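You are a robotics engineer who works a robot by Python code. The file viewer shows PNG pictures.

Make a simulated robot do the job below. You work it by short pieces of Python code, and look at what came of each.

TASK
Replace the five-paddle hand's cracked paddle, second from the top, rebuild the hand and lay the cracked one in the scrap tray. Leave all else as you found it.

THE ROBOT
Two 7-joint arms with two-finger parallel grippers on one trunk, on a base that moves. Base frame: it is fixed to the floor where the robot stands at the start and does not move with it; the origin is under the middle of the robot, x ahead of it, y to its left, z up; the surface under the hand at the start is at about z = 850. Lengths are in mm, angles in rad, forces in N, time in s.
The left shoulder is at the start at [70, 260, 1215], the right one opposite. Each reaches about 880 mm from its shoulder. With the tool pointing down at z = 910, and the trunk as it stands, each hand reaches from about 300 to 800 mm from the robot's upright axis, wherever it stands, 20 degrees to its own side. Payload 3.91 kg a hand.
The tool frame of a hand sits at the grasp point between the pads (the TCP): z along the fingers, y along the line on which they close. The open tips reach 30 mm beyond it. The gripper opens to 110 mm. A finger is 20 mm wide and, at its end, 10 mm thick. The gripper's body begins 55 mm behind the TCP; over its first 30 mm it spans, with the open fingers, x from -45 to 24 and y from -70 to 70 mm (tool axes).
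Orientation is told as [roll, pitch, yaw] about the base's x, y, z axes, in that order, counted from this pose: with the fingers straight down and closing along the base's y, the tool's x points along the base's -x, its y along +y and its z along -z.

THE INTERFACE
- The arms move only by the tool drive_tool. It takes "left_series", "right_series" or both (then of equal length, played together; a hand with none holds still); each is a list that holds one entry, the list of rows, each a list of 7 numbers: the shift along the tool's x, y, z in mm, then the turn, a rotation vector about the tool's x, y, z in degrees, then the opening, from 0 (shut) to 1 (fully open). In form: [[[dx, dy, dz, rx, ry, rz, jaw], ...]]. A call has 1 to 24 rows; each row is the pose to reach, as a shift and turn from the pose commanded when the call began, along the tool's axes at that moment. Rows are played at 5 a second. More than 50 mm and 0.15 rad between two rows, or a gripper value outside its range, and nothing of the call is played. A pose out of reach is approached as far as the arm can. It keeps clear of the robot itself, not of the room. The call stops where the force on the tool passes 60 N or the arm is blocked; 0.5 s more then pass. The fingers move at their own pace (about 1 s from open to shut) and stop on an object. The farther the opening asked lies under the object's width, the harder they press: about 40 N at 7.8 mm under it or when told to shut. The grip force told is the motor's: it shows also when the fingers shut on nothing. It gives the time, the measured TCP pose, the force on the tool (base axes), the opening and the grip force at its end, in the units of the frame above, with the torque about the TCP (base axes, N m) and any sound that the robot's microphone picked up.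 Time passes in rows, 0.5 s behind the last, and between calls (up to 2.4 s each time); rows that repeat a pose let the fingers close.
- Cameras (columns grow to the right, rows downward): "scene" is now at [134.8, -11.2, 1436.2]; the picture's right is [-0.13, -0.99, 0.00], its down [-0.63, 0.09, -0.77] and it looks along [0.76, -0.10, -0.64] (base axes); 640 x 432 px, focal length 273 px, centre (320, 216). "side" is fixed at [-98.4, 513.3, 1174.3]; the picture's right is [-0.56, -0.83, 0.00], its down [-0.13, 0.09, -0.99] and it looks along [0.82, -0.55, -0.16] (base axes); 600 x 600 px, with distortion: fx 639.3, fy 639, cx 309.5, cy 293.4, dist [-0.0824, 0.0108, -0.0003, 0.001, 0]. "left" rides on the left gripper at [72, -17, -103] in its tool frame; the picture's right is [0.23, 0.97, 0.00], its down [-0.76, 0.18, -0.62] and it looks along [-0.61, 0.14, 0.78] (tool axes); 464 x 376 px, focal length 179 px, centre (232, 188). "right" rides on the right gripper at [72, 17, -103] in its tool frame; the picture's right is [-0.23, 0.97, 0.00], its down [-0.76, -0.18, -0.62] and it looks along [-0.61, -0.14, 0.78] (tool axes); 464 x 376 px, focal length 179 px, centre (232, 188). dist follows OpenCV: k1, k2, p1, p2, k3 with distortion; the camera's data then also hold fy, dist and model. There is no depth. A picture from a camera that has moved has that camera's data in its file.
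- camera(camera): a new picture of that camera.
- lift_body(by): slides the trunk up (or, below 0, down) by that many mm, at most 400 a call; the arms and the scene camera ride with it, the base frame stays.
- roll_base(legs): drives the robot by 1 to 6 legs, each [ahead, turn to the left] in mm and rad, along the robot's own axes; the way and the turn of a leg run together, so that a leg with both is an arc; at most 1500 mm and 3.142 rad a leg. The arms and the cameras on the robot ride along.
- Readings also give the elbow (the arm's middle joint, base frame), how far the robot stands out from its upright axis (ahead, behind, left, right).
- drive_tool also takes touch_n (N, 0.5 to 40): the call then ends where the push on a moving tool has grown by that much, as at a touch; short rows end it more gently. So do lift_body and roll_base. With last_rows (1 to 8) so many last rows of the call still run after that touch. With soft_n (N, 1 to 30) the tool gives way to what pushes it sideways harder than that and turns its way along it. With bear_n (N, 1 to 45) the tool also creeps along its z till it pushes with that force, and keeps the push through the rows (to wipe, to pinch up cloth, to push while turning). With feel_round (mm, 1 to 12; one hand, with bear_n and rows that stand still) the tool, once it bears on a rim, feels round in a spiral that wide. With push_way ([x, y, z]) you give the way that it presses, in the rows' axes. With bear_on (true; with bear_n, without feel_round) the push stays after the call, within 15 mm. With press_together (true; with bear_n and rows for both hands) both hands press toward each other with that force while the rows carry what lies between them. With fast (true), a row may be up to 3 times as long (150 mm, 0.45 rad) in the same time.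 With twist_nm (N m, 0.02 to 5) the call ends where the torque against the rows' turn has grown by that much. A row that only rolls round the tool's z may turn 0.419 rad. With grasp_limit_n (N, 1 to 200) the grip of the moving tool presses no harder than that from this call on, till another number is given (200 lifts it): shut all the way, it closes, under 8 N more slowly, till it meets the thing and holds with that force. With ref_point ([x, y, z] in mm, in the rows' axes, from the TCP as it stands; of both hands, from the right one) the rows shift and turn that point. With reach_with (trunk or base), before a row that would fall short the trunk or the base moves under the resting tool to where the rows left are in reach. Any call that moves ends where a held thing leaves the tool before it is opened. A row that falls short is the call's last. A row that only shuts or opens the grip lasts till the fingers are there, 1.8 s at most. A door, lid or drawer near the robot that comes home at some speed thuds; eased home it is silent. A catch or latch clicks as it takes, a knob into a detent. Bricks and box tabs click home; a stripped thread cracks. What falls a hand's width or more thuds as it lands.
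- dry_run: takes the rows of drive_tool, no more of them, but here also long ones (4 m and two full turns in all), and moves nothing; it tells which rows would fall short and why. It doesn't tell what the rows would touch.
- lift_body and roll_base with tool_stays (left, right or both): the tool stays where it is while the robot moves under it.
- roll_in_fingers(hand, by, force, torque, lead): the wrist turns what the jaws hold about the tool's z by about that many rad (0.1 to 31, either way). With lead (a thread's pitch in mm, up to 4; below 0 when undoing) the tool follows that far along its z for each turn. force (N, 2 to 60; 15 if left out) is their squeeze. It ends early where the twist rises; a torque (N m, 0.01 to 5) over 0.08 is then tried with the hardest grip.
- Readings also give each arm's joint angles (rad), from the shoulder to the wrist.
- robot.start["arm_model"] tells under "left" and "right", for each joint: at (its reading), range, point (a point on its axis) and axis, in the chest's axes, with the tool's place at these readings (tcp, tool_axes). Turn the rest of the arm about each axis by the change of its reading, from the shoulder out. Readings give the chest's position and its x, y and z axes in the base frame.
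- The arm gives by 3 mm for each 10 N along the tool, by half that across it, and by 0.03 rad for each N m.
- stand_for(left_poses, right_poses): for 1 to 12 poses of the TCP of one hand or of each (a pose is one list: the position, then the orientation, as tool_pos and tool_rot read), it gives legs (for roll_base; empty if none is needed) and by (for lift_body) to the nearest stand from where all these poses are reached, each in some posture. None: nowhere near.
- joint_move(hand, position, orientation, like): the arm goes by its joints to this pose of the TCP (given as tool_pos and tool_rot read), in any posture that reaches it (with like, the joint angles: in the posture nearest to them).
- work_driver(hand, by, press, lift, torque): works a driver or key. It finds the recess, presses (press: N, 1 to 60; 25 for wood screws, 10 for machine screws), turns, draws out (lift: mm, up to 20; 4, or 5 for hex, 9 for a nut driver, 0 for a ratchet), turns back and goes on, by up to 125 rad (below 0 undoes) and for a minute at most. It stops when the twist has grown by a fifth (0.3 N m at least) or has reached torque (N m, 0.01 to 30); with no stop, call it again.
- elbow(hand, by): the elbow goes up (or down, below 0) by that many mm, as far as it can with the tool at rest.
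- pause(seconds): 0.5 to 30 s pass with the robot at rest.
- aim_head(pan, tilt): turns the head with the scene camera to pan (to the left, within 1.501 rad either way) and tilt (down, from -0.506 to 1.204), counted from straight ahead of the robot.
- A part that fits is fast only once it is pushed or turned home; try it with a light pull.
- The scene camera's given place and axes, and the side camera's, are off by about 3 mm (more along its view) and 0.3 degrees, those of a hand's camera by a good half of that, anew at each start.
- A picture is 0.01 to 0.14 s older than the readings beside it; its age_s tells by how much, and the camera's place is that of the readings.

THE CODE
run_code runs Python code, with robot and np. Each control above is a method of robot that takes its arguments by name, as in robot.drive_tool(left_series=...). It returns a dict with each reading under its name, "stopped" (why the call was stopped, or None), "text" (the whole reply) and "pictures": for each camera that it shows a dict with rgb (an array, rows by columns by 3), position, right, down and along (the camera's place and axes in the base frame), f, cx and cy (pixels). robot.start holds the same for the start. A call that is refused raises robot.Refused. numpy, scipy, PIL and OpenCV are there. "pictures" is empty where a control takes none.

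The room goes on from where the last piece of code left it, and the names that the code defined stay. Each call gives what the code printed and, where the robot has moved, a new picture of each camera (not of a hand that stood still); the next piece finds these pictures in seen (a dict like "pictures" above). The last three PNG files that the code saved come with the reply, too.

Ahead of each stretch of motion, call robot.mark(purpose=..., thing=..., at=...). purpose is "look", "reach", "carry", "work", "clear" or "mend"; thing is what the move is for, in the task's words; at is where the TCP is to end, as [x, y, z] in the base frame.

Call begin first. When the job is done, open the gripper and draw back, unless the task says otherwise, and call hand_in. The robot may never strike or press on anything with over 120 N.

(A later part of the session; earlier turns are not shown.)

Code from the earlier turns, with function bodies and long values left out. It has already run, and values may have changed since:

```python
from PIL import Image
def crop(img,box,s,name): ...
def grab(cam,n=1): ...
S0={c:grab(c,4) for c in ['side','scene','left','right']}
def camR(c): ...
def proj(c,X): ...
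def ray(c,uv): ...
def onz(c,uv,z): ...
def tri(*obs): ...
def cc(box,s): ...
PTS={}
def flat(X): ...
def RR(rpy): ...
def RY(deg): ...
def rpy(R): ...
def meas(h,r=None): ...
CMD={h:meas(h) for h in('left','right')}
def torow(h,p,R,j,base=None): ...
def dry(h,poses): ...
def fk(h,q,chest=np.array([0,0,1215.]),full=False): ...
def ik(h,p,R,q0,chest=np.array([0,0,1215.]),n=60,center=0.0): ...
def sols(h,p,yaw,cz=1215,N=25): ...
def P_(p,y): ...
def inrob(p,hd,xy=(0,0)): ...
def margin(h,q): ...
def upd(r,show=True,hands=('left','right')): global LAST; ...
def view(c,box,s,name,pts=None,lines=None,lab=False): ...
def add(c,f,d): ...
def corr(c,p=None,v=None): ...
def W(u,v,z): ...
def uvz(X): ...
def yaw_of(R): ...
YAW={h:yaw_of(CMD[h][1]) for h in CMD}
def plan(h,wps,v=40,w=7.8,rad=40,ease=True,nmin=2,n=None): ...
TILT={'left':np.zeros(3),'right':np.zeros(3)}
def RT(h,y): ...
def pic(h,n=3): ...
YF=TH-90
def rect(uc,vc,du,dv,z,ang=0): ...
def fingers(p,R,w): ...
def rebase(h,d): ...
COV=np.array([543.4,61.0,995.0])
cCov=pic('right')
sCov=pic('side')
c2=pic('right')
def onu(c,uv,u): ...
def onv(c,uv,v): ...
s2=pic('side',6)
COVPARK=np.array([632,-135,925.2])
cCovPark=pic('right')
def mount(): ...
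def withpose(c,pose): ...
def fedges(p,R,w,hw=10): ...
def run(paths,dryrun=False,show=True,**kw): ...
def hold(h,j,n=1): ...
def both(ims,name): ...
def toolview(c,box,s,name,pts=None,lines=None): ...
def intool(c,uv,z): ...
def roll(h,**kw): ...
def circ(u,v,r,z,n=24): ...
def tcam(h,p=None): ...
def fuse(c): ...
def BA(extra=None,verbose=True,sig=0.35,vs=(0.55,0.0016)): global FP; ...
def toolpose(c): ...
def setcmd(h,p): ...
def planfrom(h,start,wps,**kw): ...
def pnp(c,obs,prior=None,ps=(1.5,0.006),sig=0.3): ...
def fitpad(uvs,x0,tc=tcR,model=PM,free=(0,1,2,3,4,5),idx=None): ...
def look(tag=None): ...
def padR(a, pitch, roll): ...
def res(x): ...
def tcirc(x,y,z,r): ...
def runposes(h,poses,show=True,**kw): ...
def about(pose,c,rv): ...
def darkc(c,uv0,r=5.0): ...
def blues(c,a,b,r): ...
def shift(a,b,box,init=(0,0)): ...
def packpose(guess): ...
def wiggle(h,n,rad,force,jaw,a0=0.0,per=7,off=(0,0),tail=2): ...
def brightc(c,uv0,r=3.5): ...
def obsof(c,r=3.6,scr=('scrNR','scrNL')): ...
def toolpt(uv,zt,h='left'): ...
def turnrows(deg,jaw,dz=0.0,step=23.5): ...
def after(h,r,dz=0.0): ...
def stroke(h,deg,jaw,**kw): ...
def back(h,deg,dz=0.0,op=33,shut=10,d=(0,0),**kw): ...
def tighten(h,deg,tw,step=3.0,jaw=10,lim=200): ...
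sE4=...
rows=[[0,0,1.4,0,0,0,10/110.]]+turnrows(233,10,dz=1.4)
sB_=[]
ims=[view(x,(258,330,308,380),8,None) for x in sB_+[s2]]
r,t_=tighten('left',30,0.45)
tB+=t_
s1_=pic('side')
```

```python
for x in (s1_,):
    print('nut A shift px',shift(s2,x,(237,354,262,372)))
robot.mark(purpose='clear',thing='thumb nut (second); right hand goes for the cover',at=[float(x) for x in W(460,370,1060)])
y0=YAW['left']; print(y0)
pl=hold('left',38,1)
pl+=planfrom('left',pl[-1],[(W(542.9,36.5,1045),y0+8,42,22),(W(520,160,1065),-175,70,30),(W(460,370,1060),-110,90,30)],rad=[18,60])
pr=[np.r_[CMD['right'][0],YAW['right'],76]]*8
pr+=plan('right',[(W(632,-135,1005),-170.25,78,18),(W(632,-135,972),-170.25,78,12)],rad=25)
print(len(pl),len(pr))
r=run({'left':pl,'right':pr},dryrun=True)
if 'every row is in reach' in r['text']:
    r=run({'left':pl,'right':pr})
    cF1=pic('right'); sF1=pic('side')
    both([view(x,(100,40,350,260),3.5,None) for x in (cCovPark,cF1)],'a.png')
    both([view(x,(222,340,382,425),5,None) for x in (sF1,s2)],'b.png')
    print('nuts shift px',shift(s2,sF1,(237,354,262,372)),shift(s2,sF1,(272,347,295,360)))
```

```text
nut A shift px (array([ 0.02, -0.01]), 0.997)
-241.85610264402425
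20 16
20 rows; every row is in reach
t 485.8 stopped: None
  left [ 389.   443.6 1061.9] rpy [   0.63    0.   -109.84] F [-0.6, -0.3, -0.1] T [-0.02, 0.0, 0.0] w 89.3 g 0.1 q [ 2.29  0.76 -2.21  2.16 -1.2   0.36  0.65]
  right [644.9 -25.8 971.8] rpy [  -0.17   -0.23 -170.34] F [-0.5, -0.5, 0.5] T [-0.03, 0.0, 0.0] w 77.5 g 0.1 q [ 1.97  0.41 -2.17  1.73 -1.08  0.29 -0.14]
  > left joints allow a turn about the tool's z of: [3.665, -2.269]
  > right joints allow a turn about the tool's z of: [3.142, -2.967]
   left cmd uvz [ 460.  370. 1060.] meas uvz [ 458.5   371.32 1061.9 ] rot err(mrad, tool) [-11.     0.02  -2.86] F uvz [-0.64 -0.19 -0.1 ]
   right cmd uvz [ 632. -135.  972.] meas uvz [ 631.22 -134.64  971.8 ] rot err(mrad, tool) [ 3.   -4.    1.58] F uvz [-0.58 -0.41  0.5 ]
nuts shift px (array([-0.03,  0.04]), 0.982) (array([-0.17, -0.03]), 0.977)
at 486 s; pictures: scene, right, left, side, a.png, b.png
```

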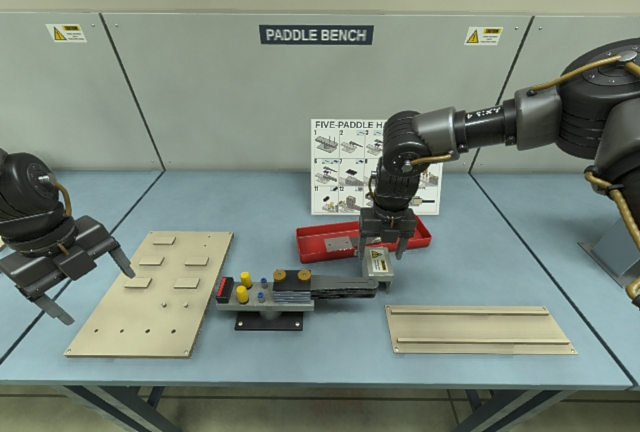

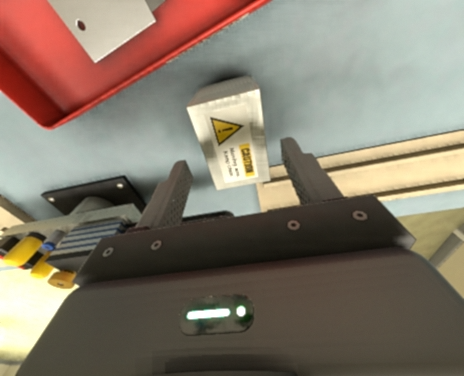

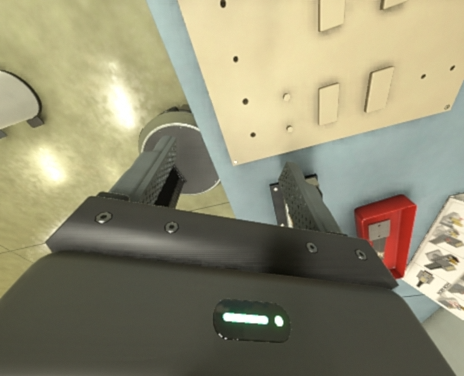

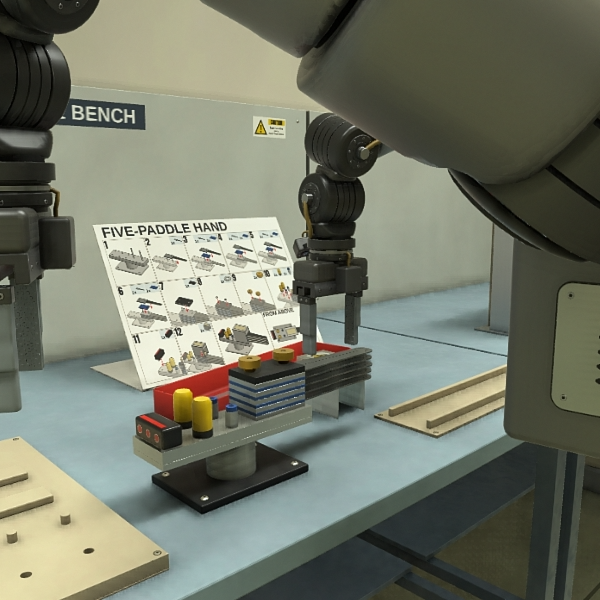

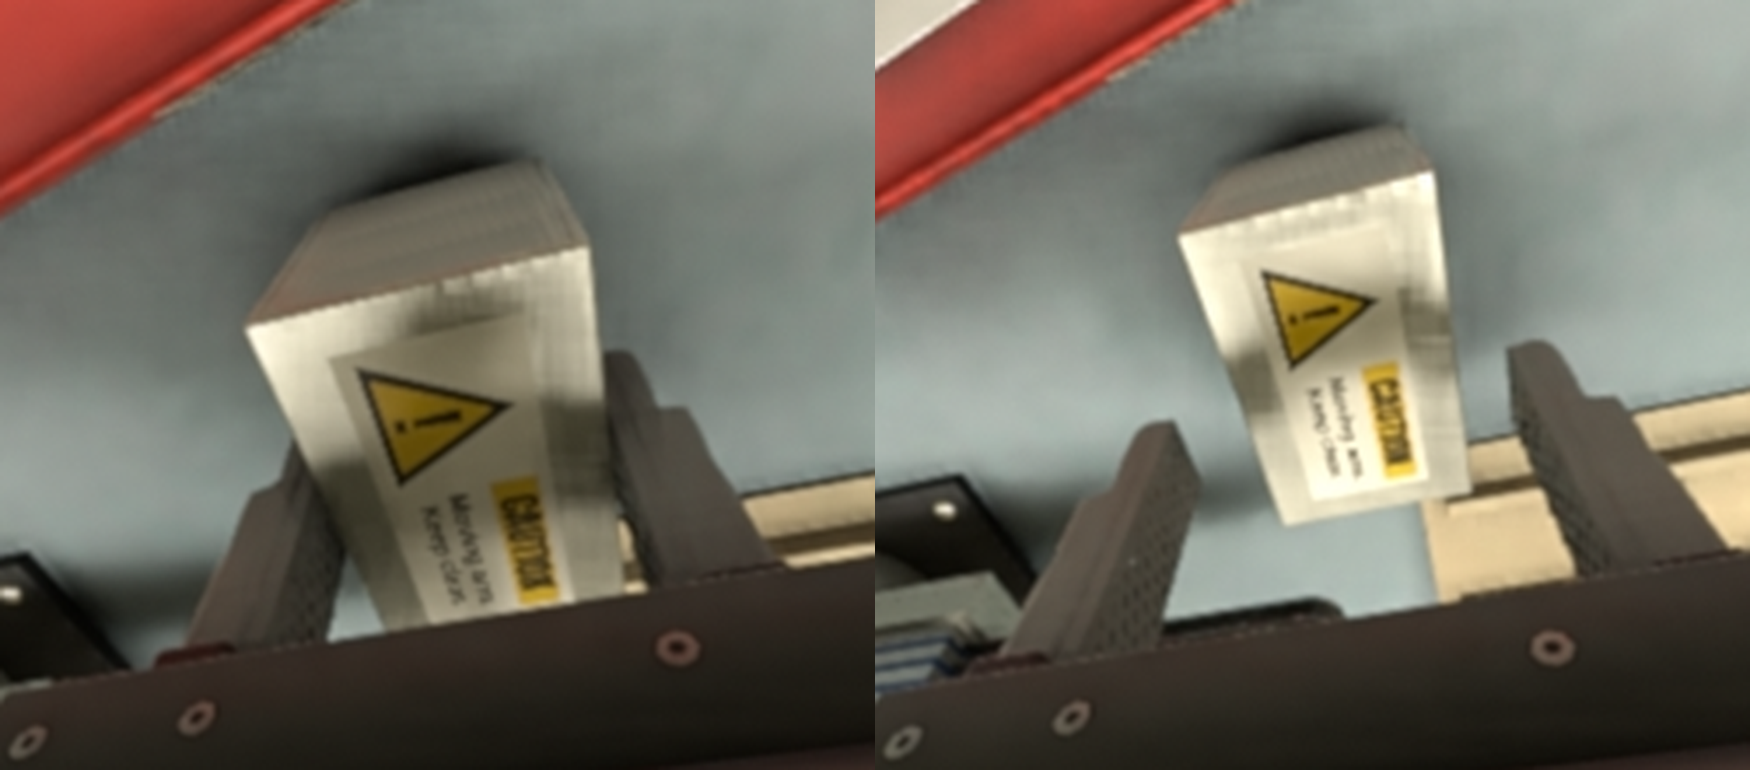

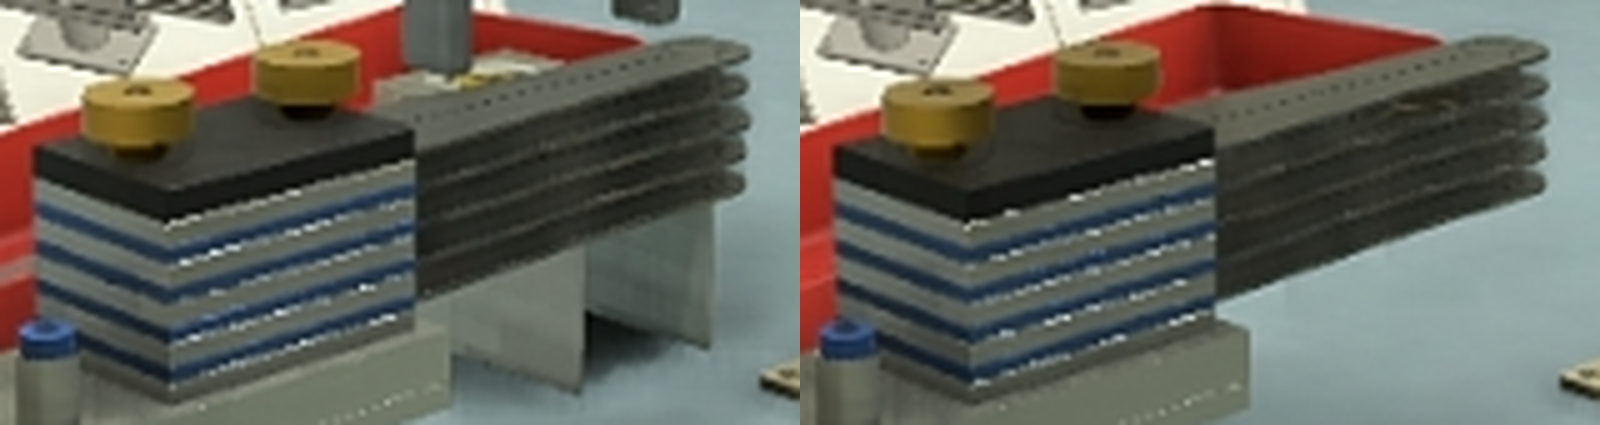

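```python
robot.mark(purpose='reach',thing='cover',at=[float(x) for x in W(632,-135,925.2)])
p=plan('right',[(W(632.4,-135.2,945),-170.25,76,14),(W(632.4,-135.2,925.2),-170.25,70,11)],rad=8)
p+=[np.r_[p[-1][:4],44]]
r=run({'right':p},grasp_limit_n=30)
cF2=pic('right'); sF2=pic('side')
both([view(x,(150,80,310,240),3.7,None) for x in (cCov,cCovPark,cF2)],'a.png')
for x in (cCovPark,c2,cF2):
    print(shift(cCov,x,(198,140,250,182)),shift(cCov,x,(236,176,262,212)))
both([view(x,(0,0,464,376),1.9,None) for x in (cCov,c2)],'b.png')
```

```text
t 488.4 stopped: None
  right [646.8 -25.1 925.3] rpy [  -0.11    0.11 -170.23] F [-0.5, -0.2, 0.7] T [0.05, -0.01, 0.0] w 57.7 g 28.3 q [ 1.89  0.39 -2.21  1.71 -1.02  0.22 -0.14]
  > right joints allow a turn about the tool's z of: [3.142, -2.967]
   right cmd uvz [ 632.4 -135.2  925.2] meas uvz [ 633.21 -134.27  925.3 ] rot err(mrad, tool) [ 2.    2.   -0.43] F uvz [-0.53 -0.11  0.7 ]
(array([0.22, 0.13]), 0.752) (array([-0.29, -0.85]), 0.54)
(array([0.07, 0.03]), 0.974) (array([0.02, 0.31]), 0.89)
Traceback (most recent call last):
  File "code98", line 8, in <module>
    print(shift(cCov,x,(198,140,250,182)),shift(cCov,x,(236,176,262,212)))
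                                          ~~~~~^^^^^^^^^^^^^^^^^^^^^^^^^^
  File "code69", line 21, in shift
    cc_,Wm=cv2.findTransformECC(T,B_,Wm,cv2.MOTION_TRANSLATION,(3,100,1e-5),None,1); return Wm[:,2]-[x0,y0],round(cc_,3)
           ~~~~~~~~~~~~~~~~~~~~^^^^^^^^^^^^^^^^^^^^^^^^^^^^^^^^^^^^^^^^^^^^^^^^^^^^
cv2.error: OpenCV(4.12.0) /io/opencv/modules/video/src/ecc.cpp:589: error: (-7:Iterations do not converge) The algorithm stopped before its convergence. The correlation is going to be minimized. Images may be uncorrelated or non-overlapped in function 'findTransformECC'
at 488 s; pictures: scene, right, side, a.png
```

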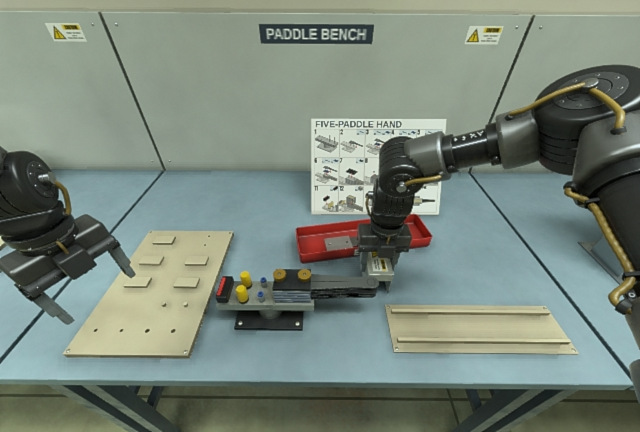

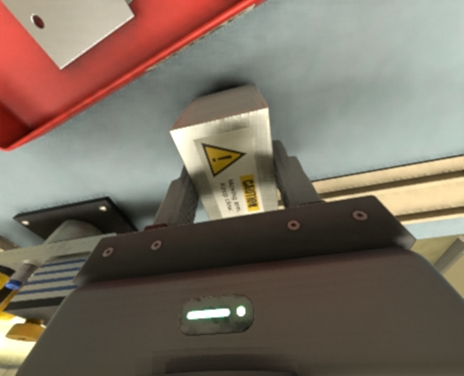

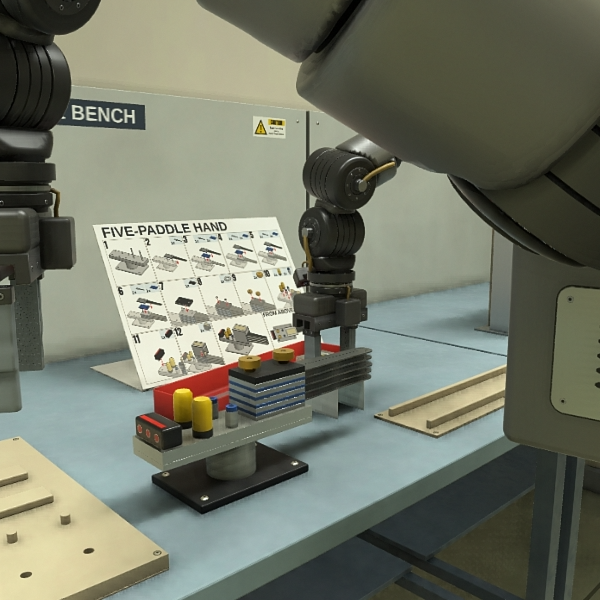

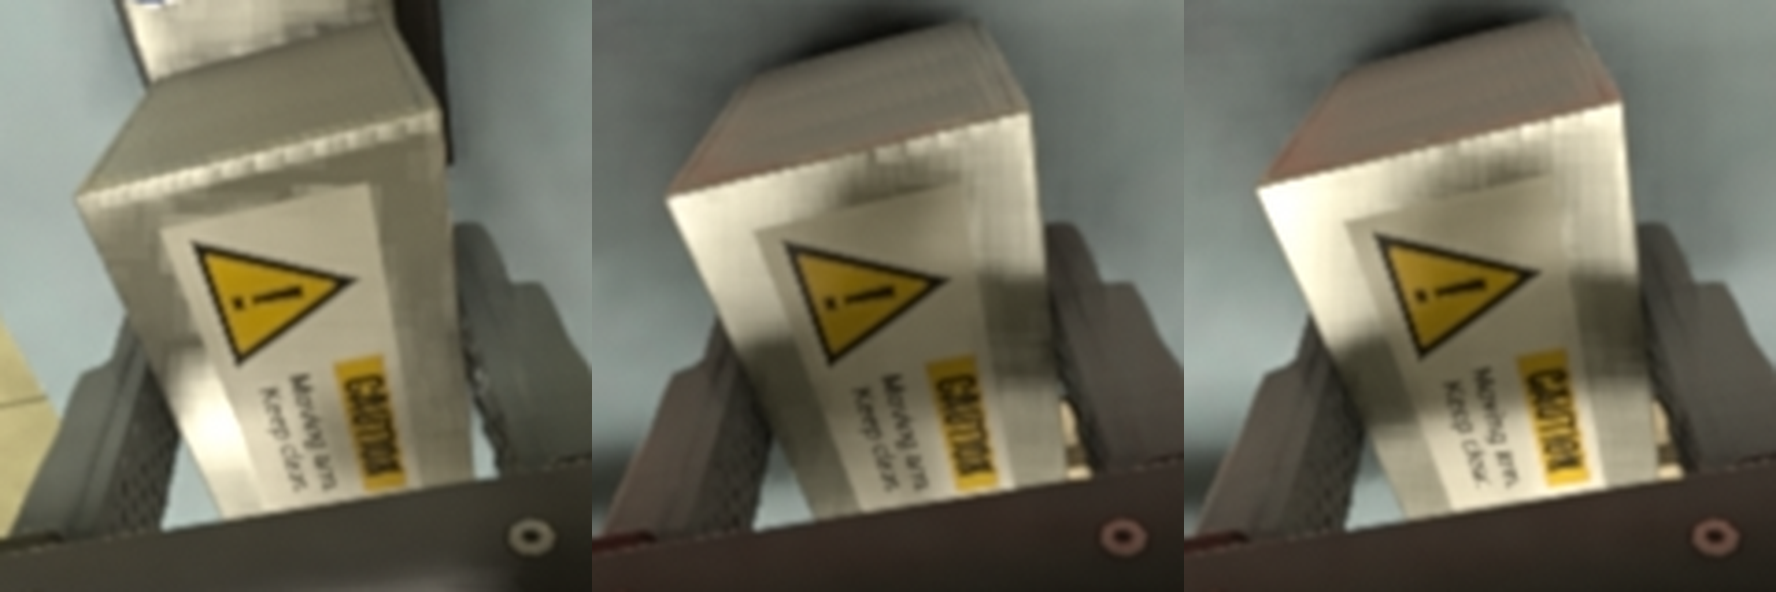

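```python
cF2=pic('right')
def ych(c):
    a=c['rgb'].astype(np.float32); y=np.clip((a[:,:,0]+a[:,:,1])/2-a[:,:,2],0,255)/(a.mean(2)+20)*150
    return dict(rgb=np.repeat(np.clip(y,0,255).astype(np.uint8)[:,:,None],3,2))
for x in (cCovPark,c2,cF2):
    print(shift(ych(cCov),ych(x),(198,138,250,182),(0,-1)),shift(ych(cCov),ych(x),(236,170,264,206),(0,-1)))
t=tcam('right')
for uv in [(220,158),(250,190)]:
    q=toolpt(np.array(uv,float),1.0,'right'); print(q,[ (proj(t,q+d)-proj(t,q)).round(2) for d in np.eye(3)])
both([view(x,(0,0,464,376),1.9,None,PTS) for x in (cCov,c2)],'b.png')
both([view(x,(200,320,330,440),5,None) for x in (S0['side'] if 'name' in S0['side'] else dict(S0['side'],name='side'),sCov,s2)],'a.png')
```

```text
(array([0.27, 0.03]), 0.984) (array([-0.09, -0.12]), 0.987)
(array([-0.03,  0.05]), 0.998) (array([0.  , 0.12]), 0.985)
(array([ 0.05, -1.96]), 0.984) (array([-0.4, -1.7]), 0.981)
[19.42 -4.88  1.  ] [array([-0.42, -1.34]), array([ 1.49, -0.31]), array([ 0.08, -0.76])]
[-11.36   9.61   1.  ] [array([-0.23, -1.03]), array([ 1.34, -0.24]), array([-0.1 , -0.85])]
at 488 s; pictures: b.png, a.png
```

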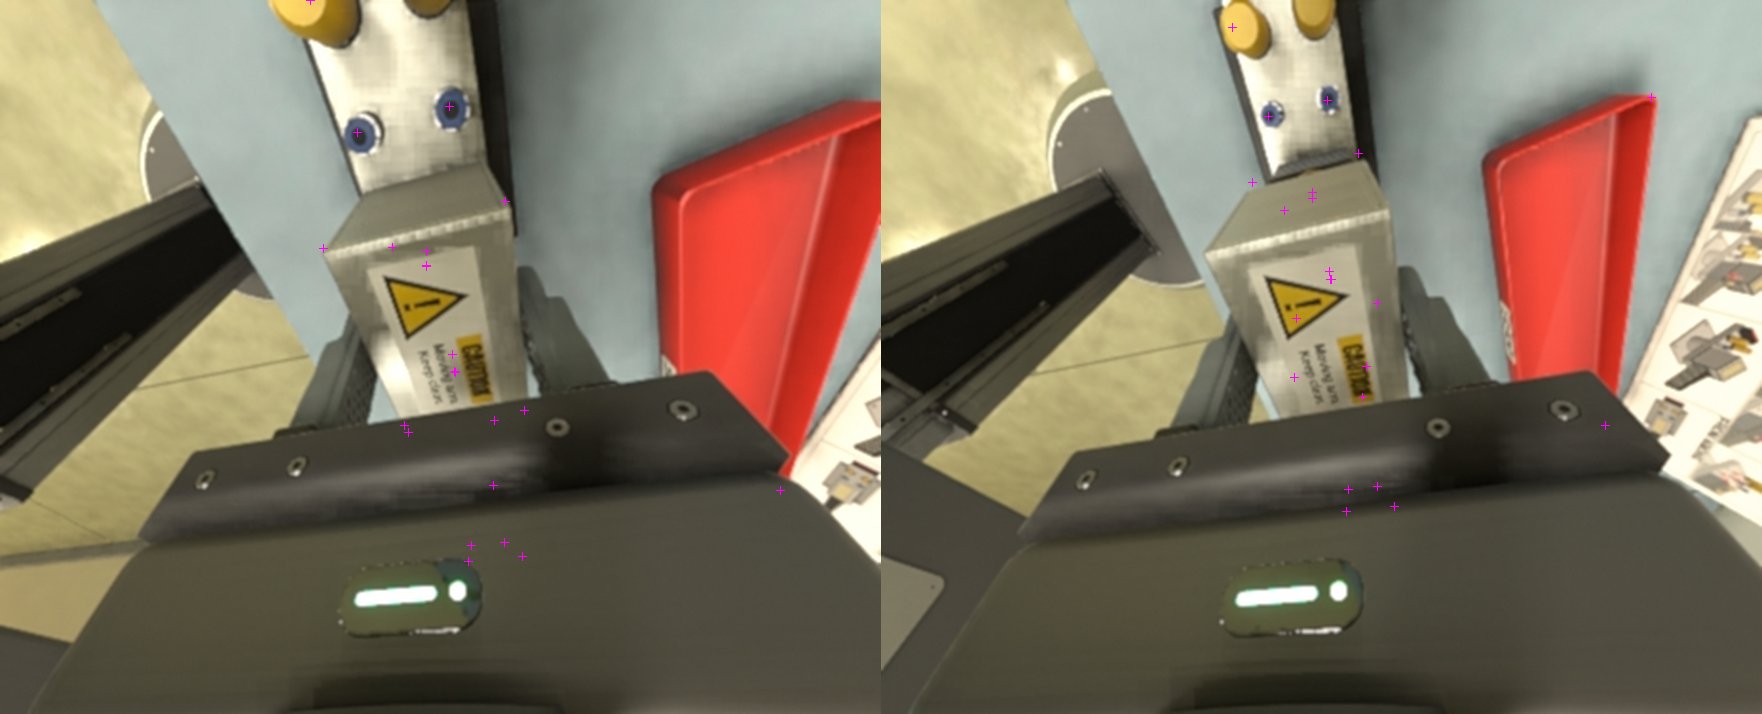

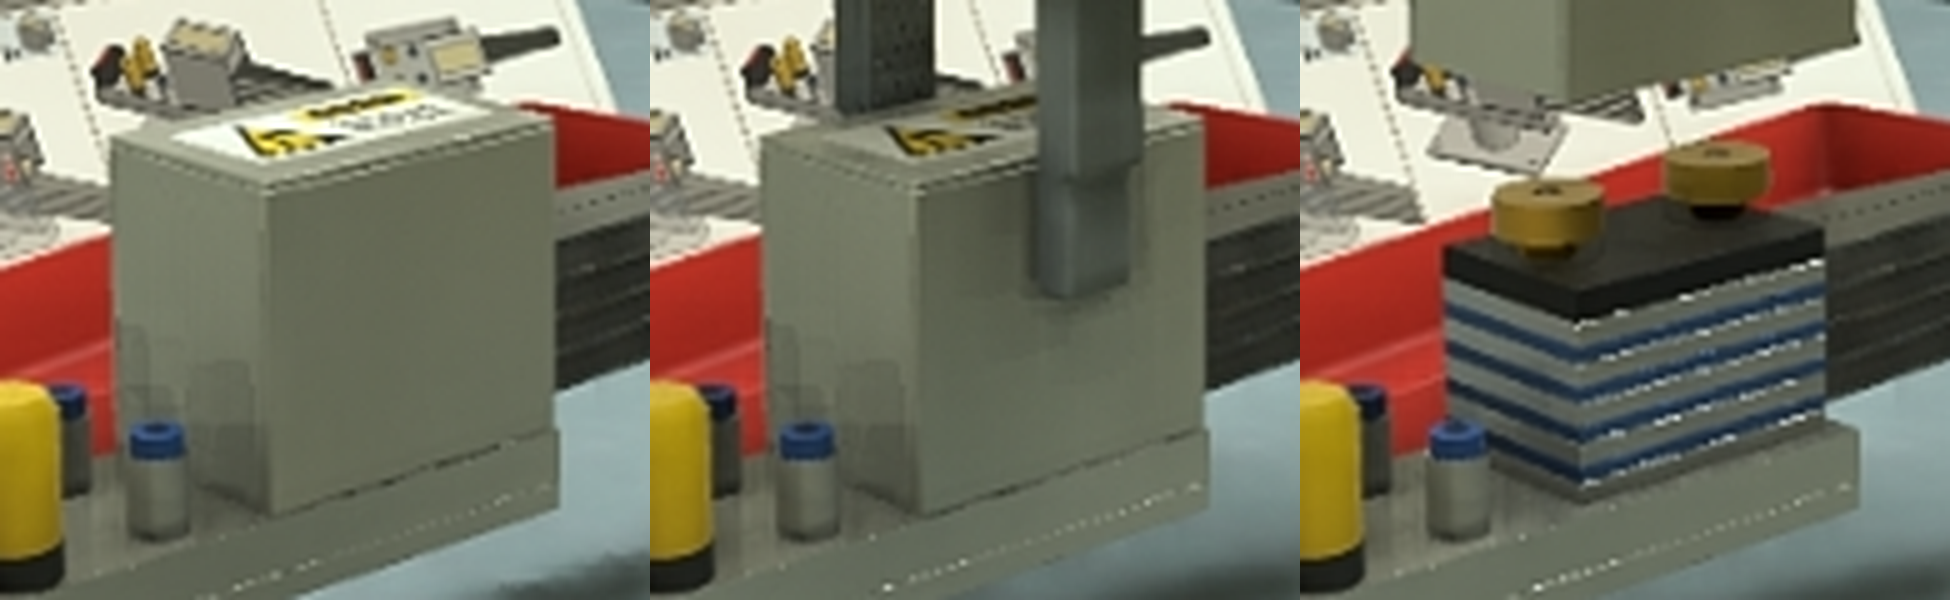

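```python
robot.mark(purpose='carry',thing='cover back over the stack',at=[float(x) for x in W(543.2,60.2,995)])
p=plan('right',[(W(632.4,-135.2,1062),-166,44,28),(W(543.4,60.0,1096),YF,44,24),(W(543.4,60.0,1070),YF,44,12)],rad=[50,14])
r=run({'right':p},dryrun=True)
if 'every row is in reach' in r['text']:
    r=run({'right':p})
    cF3=pic('right'); sF3=pic('side')
    def pb(c,r_):
        k=corr(c); return pnp(c,blues(c,proj(k,PTS['blueN']),proj(k,PTS['blueF']),r_),ps=(1.5,0.002))
    p0=pb(cCov,5.5); p2=pb(c2,3.6); p3=pb(cF3,4.0)
    print(shift(ych(cCov),ych(cF3),(198,138,250,182),(0,-2)))
    both([view(x,(150,0,310,200),4,None,PTS) for x in (withpose(cCov,p0),withpose(cF3,p3))],'a.png')
    both([view(x,(200,270,330,440),5,None) for x in (sF3,s2,sCov)],'b.png')
```

```text
19 rows; every row is in reach
t 492.6 stopped: None
  right [ 526.4  151.1 1071. ] rpy [ -0.17   0.17 -80.33] F [-0.2, -0.6, -1.3] T [-0.02, 0.04, 0.0] w 57.7 g 27.3 q [ 2.21 -0.04 -2.09  1.71 -0.94  0.56 -1.24]
  > right joints allow a turn about the tool's z of: [4.363, -1.92]
   right cmd uvz [ 543.4   60.  1070. ] meas uvz [ 544.39   59.77 1071.  ] rot err(mrad, tool) [3.   3.   1.37] F uvz [-0.3  -0.56 -1.3 ]
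 pnp [542.88  62.07 992.91] rpy [ -0.17  -0.18 -80.36] res [ 0.1 -0.3 -0.1  0.3]
 pnp [ 542.96   61.43 1087.36] rpy [ -0.17  -0.18 -80.34] res [ 0.1 -0.1 -0.1  0.1]
 pnp [ 544.57   60.84 1070.43] rpy [ -0.17   0.18 -80.35] res [ 0.1 -0.2 -0.1  0.1]
(array([-0.33, -1.94]), 0.997)
at 493 s; pictures: scene, right, side, a.png, b.png
```

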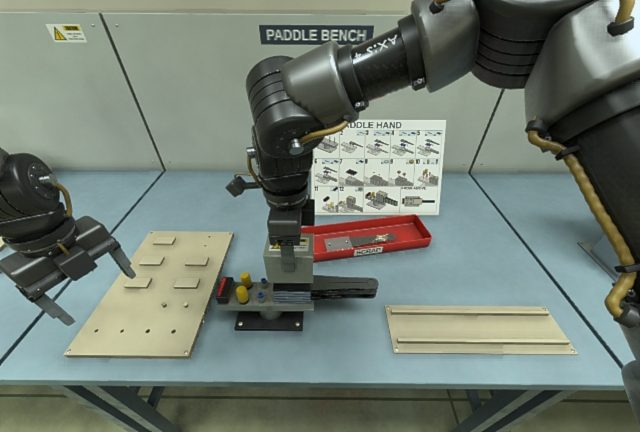

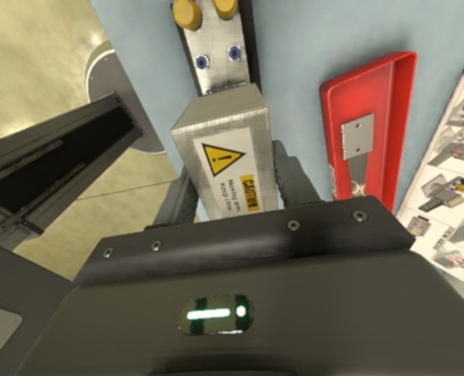

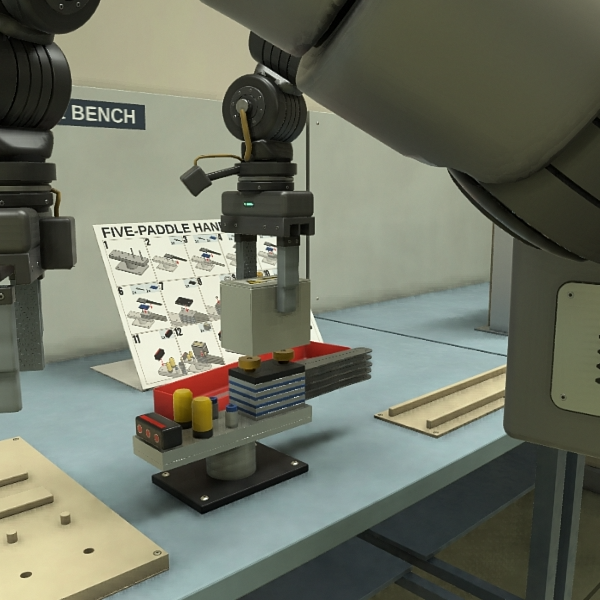

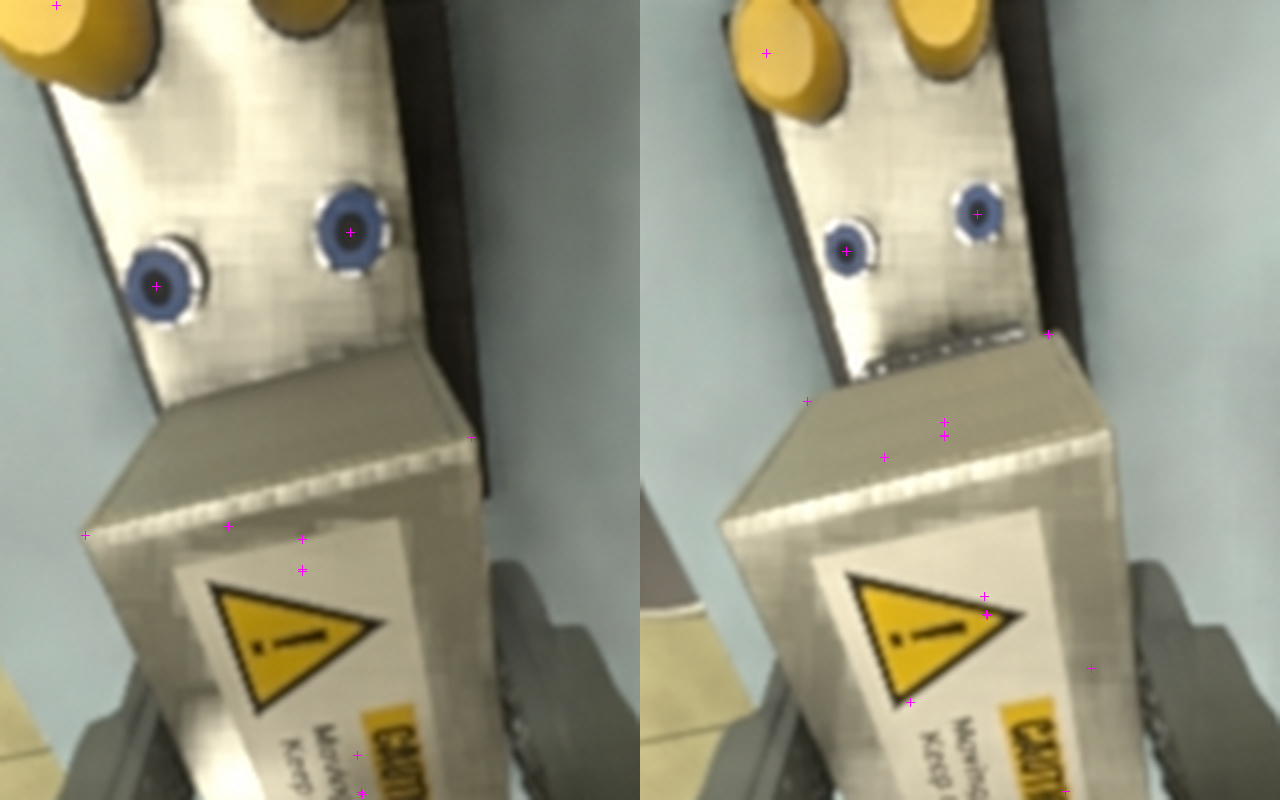

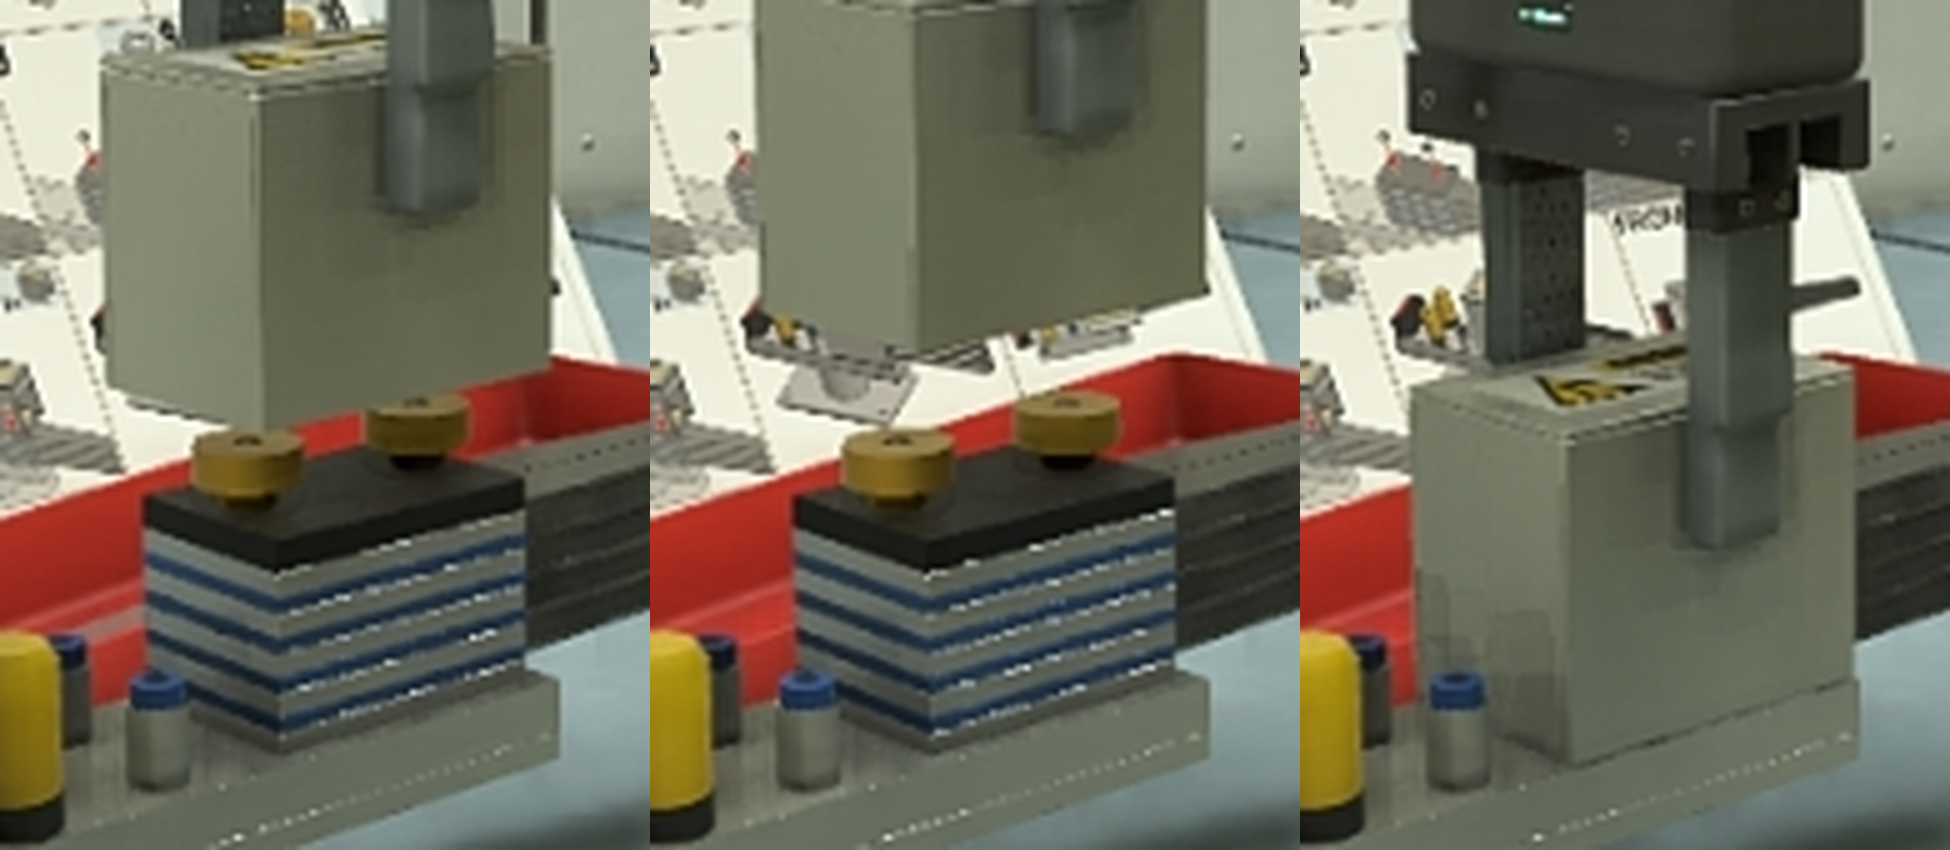

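```python
p=plan('right',[(W(542.0,59.7,1062),YF,44,5),(W(542.0,59.7,1002),YF,44,5)],rad=4,ease=False)
r=run({'right':p},touch_n=4)
cF4=pic('right'); sF4=pic('side')
p4=pb(cF4,5.3)
print(shift(ych(cCov),ych(cF4),(198,138,250,182),(0,-2)))
both([view(x,(150,20,310,200),4,None) for x in (cCov,cF4)],'a.png')
both([view(x,(210,320,320,440),7,None) for x in (sF4,sCov)],'b.png')
```

```text
t 495.9 stopped: None
  right [ 525.2  151.6 1001.5] rpy [ -0.11   0.23 -80.39] F [-0.3, -0.4, -1.1] T [-0.02, 0.01, 0.01] w 57.7 g 27.9 q [ 2.08 -0.06 -2.13  1.73 -0.91  0.42 -1.22]
  > right joints allow a turn about the tool's z of: [4.363, -1.92]
   right cmd uvz [ 542.    59.7 1002. ] meas uvz [ 543.29   60.47 1001.5 ] rot err(mrad, tool) [2.   4.   2.37] F uvz [-0.36 -0.34 -1.1 ]
 pnp [ 543.01   59.89 1000.5 ] rpy [ -0.11   0.22 -80.41] res [ 0.1 -0.2 -0.1  0.2]
(array([-0.32, -1.91]), 0.997)
at 496 s; pictures: scene, right, side, a.png, b.png
```

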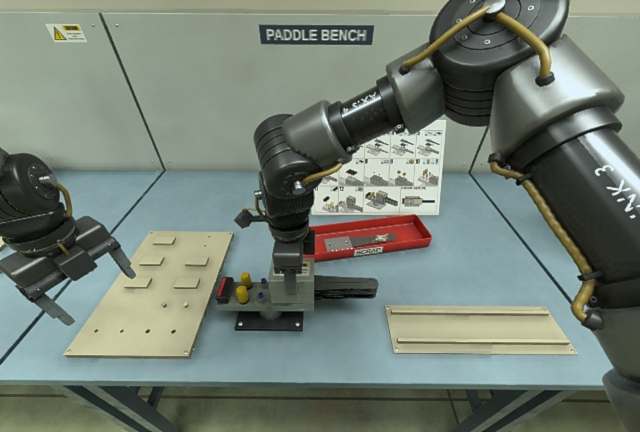

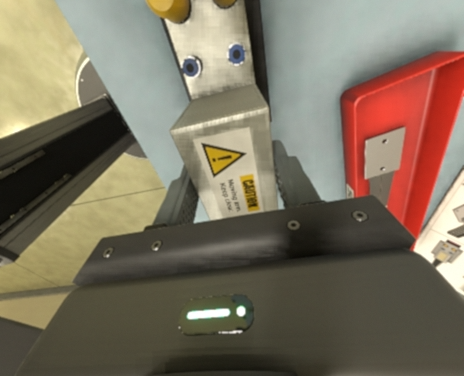

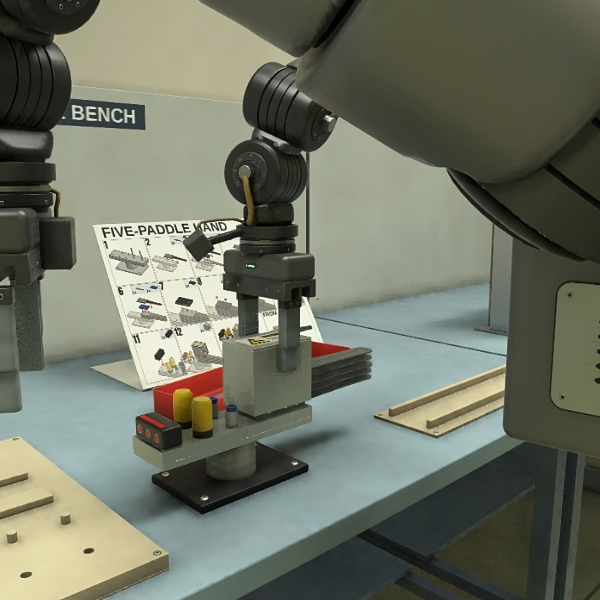

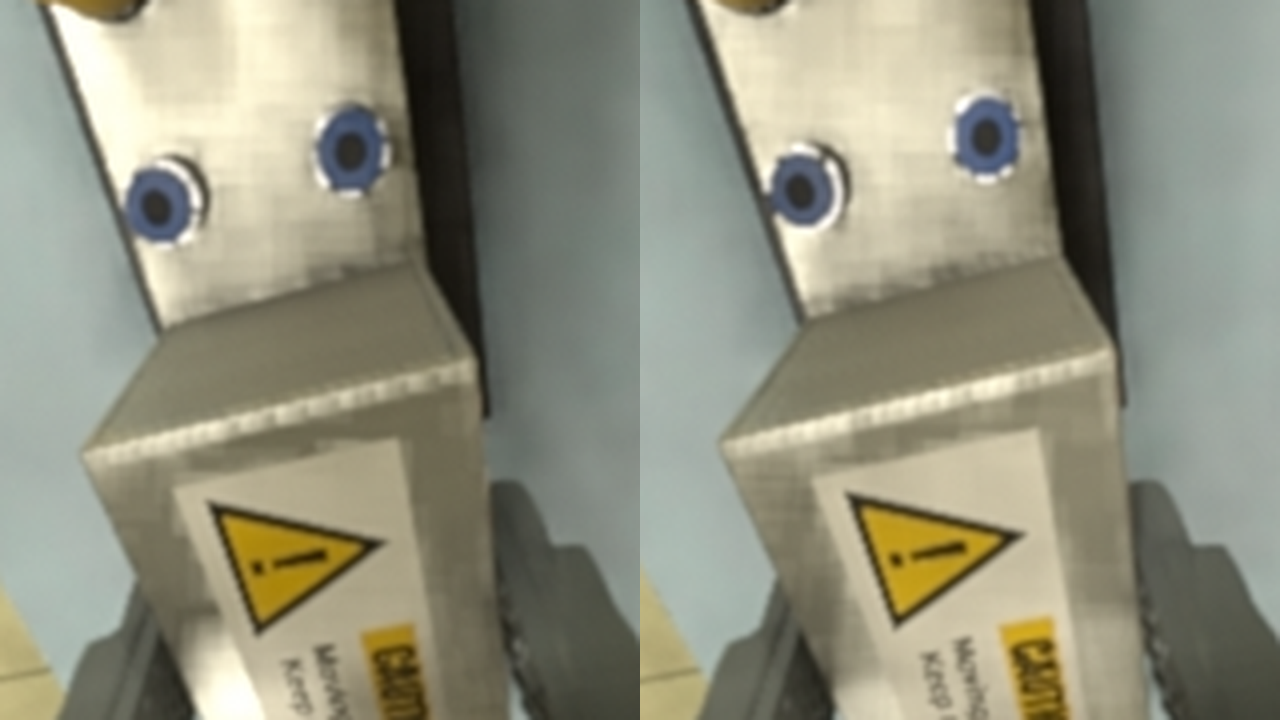

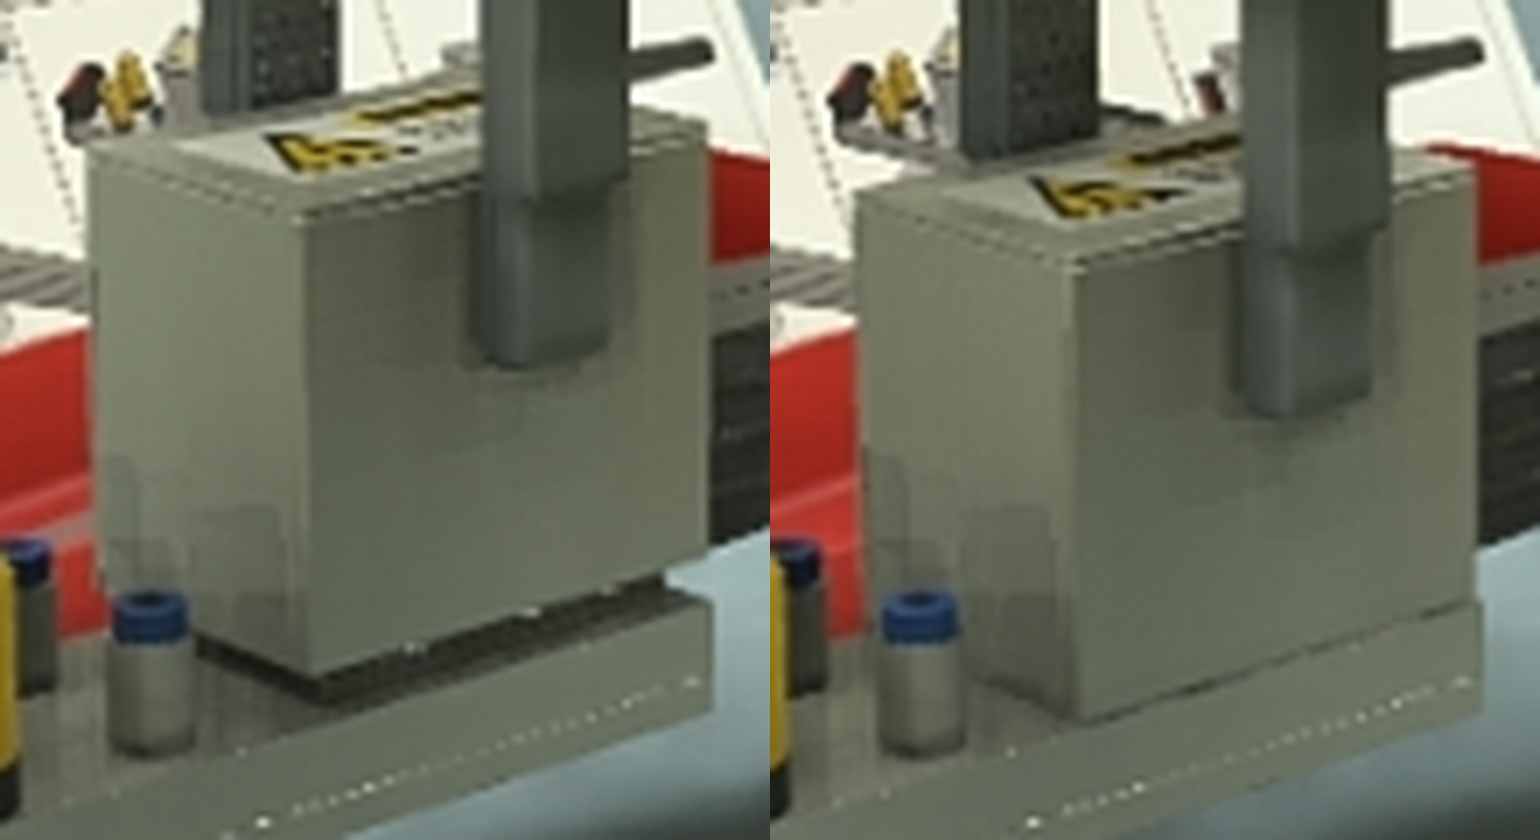

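```python
robot.mark(purpose='work',thing='cover: press it home',at=[float(x) for x in W(543,60.6,993.5)])
p=plan('right',[(W(542.1,60.3,999),YF,44,1.6),(W(542.1,60.3,988),YF,44,1.6)],rad=1,ease=False)
r=run({'right':p},touch_n=20)
print(r['text'].split('\n')[-3:], [k for k in r if 'sound' in k.lower() or 'heard' in k.lower()])
cF5=pic('right'); sF5=pic('side')
p5=pb(cF5,5.5)
print(shift(ych(cCov),ych(cF5),(198,138,250,182),(0,-2)))
both([view(x,(150,20,310,200),4,None) for x in (cCov,cF5)],'a.png')
both([view(x,(210,320,320,440),7,None) for x in (sF5,sCov)],'b.png')
```

```text
t 498.1 stopped: None
  right [524.9 151.6 994.4] rpy [  0.     0.23 -80.39] F [3.3, -1.4, 17.6] T [-0.09, 0.07, 0.0] w 57.7 g 27.9 q [ 2.06 -0.06 -2.13  1.72 -0.91  0.4  -1.22]
  > right joints allow a turn about the tool's z of: [4.363, -1.92]
  > heard: snap
   right cmd uvz [542.1  60.3 988. ] meas uvz [542.99  60.52 994.4 ] rot err(mrad, tool) [-0.    4.    2.37] F uvz [ 3.02 -1.94 17.6 ]
['chest axes: [[0.9522, 0.3055, 0.0008], [-0.3055, 0.9522, 0.0001], [-0.0008, -0.0003, 1.0]]', 'head pan, tilt: [-0.134, 0.691]', 'heard: snap'] ['heard']
 pnp [542.8   60.87 993.48] rpy [  0.     0.22 -80.41] res [ 0.1 -0.2 -0.1  0.2]
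(array([-0.29, -2.02]), 0.997)
at 498 s; pictures: scene, right, side, a.png, b.png
```

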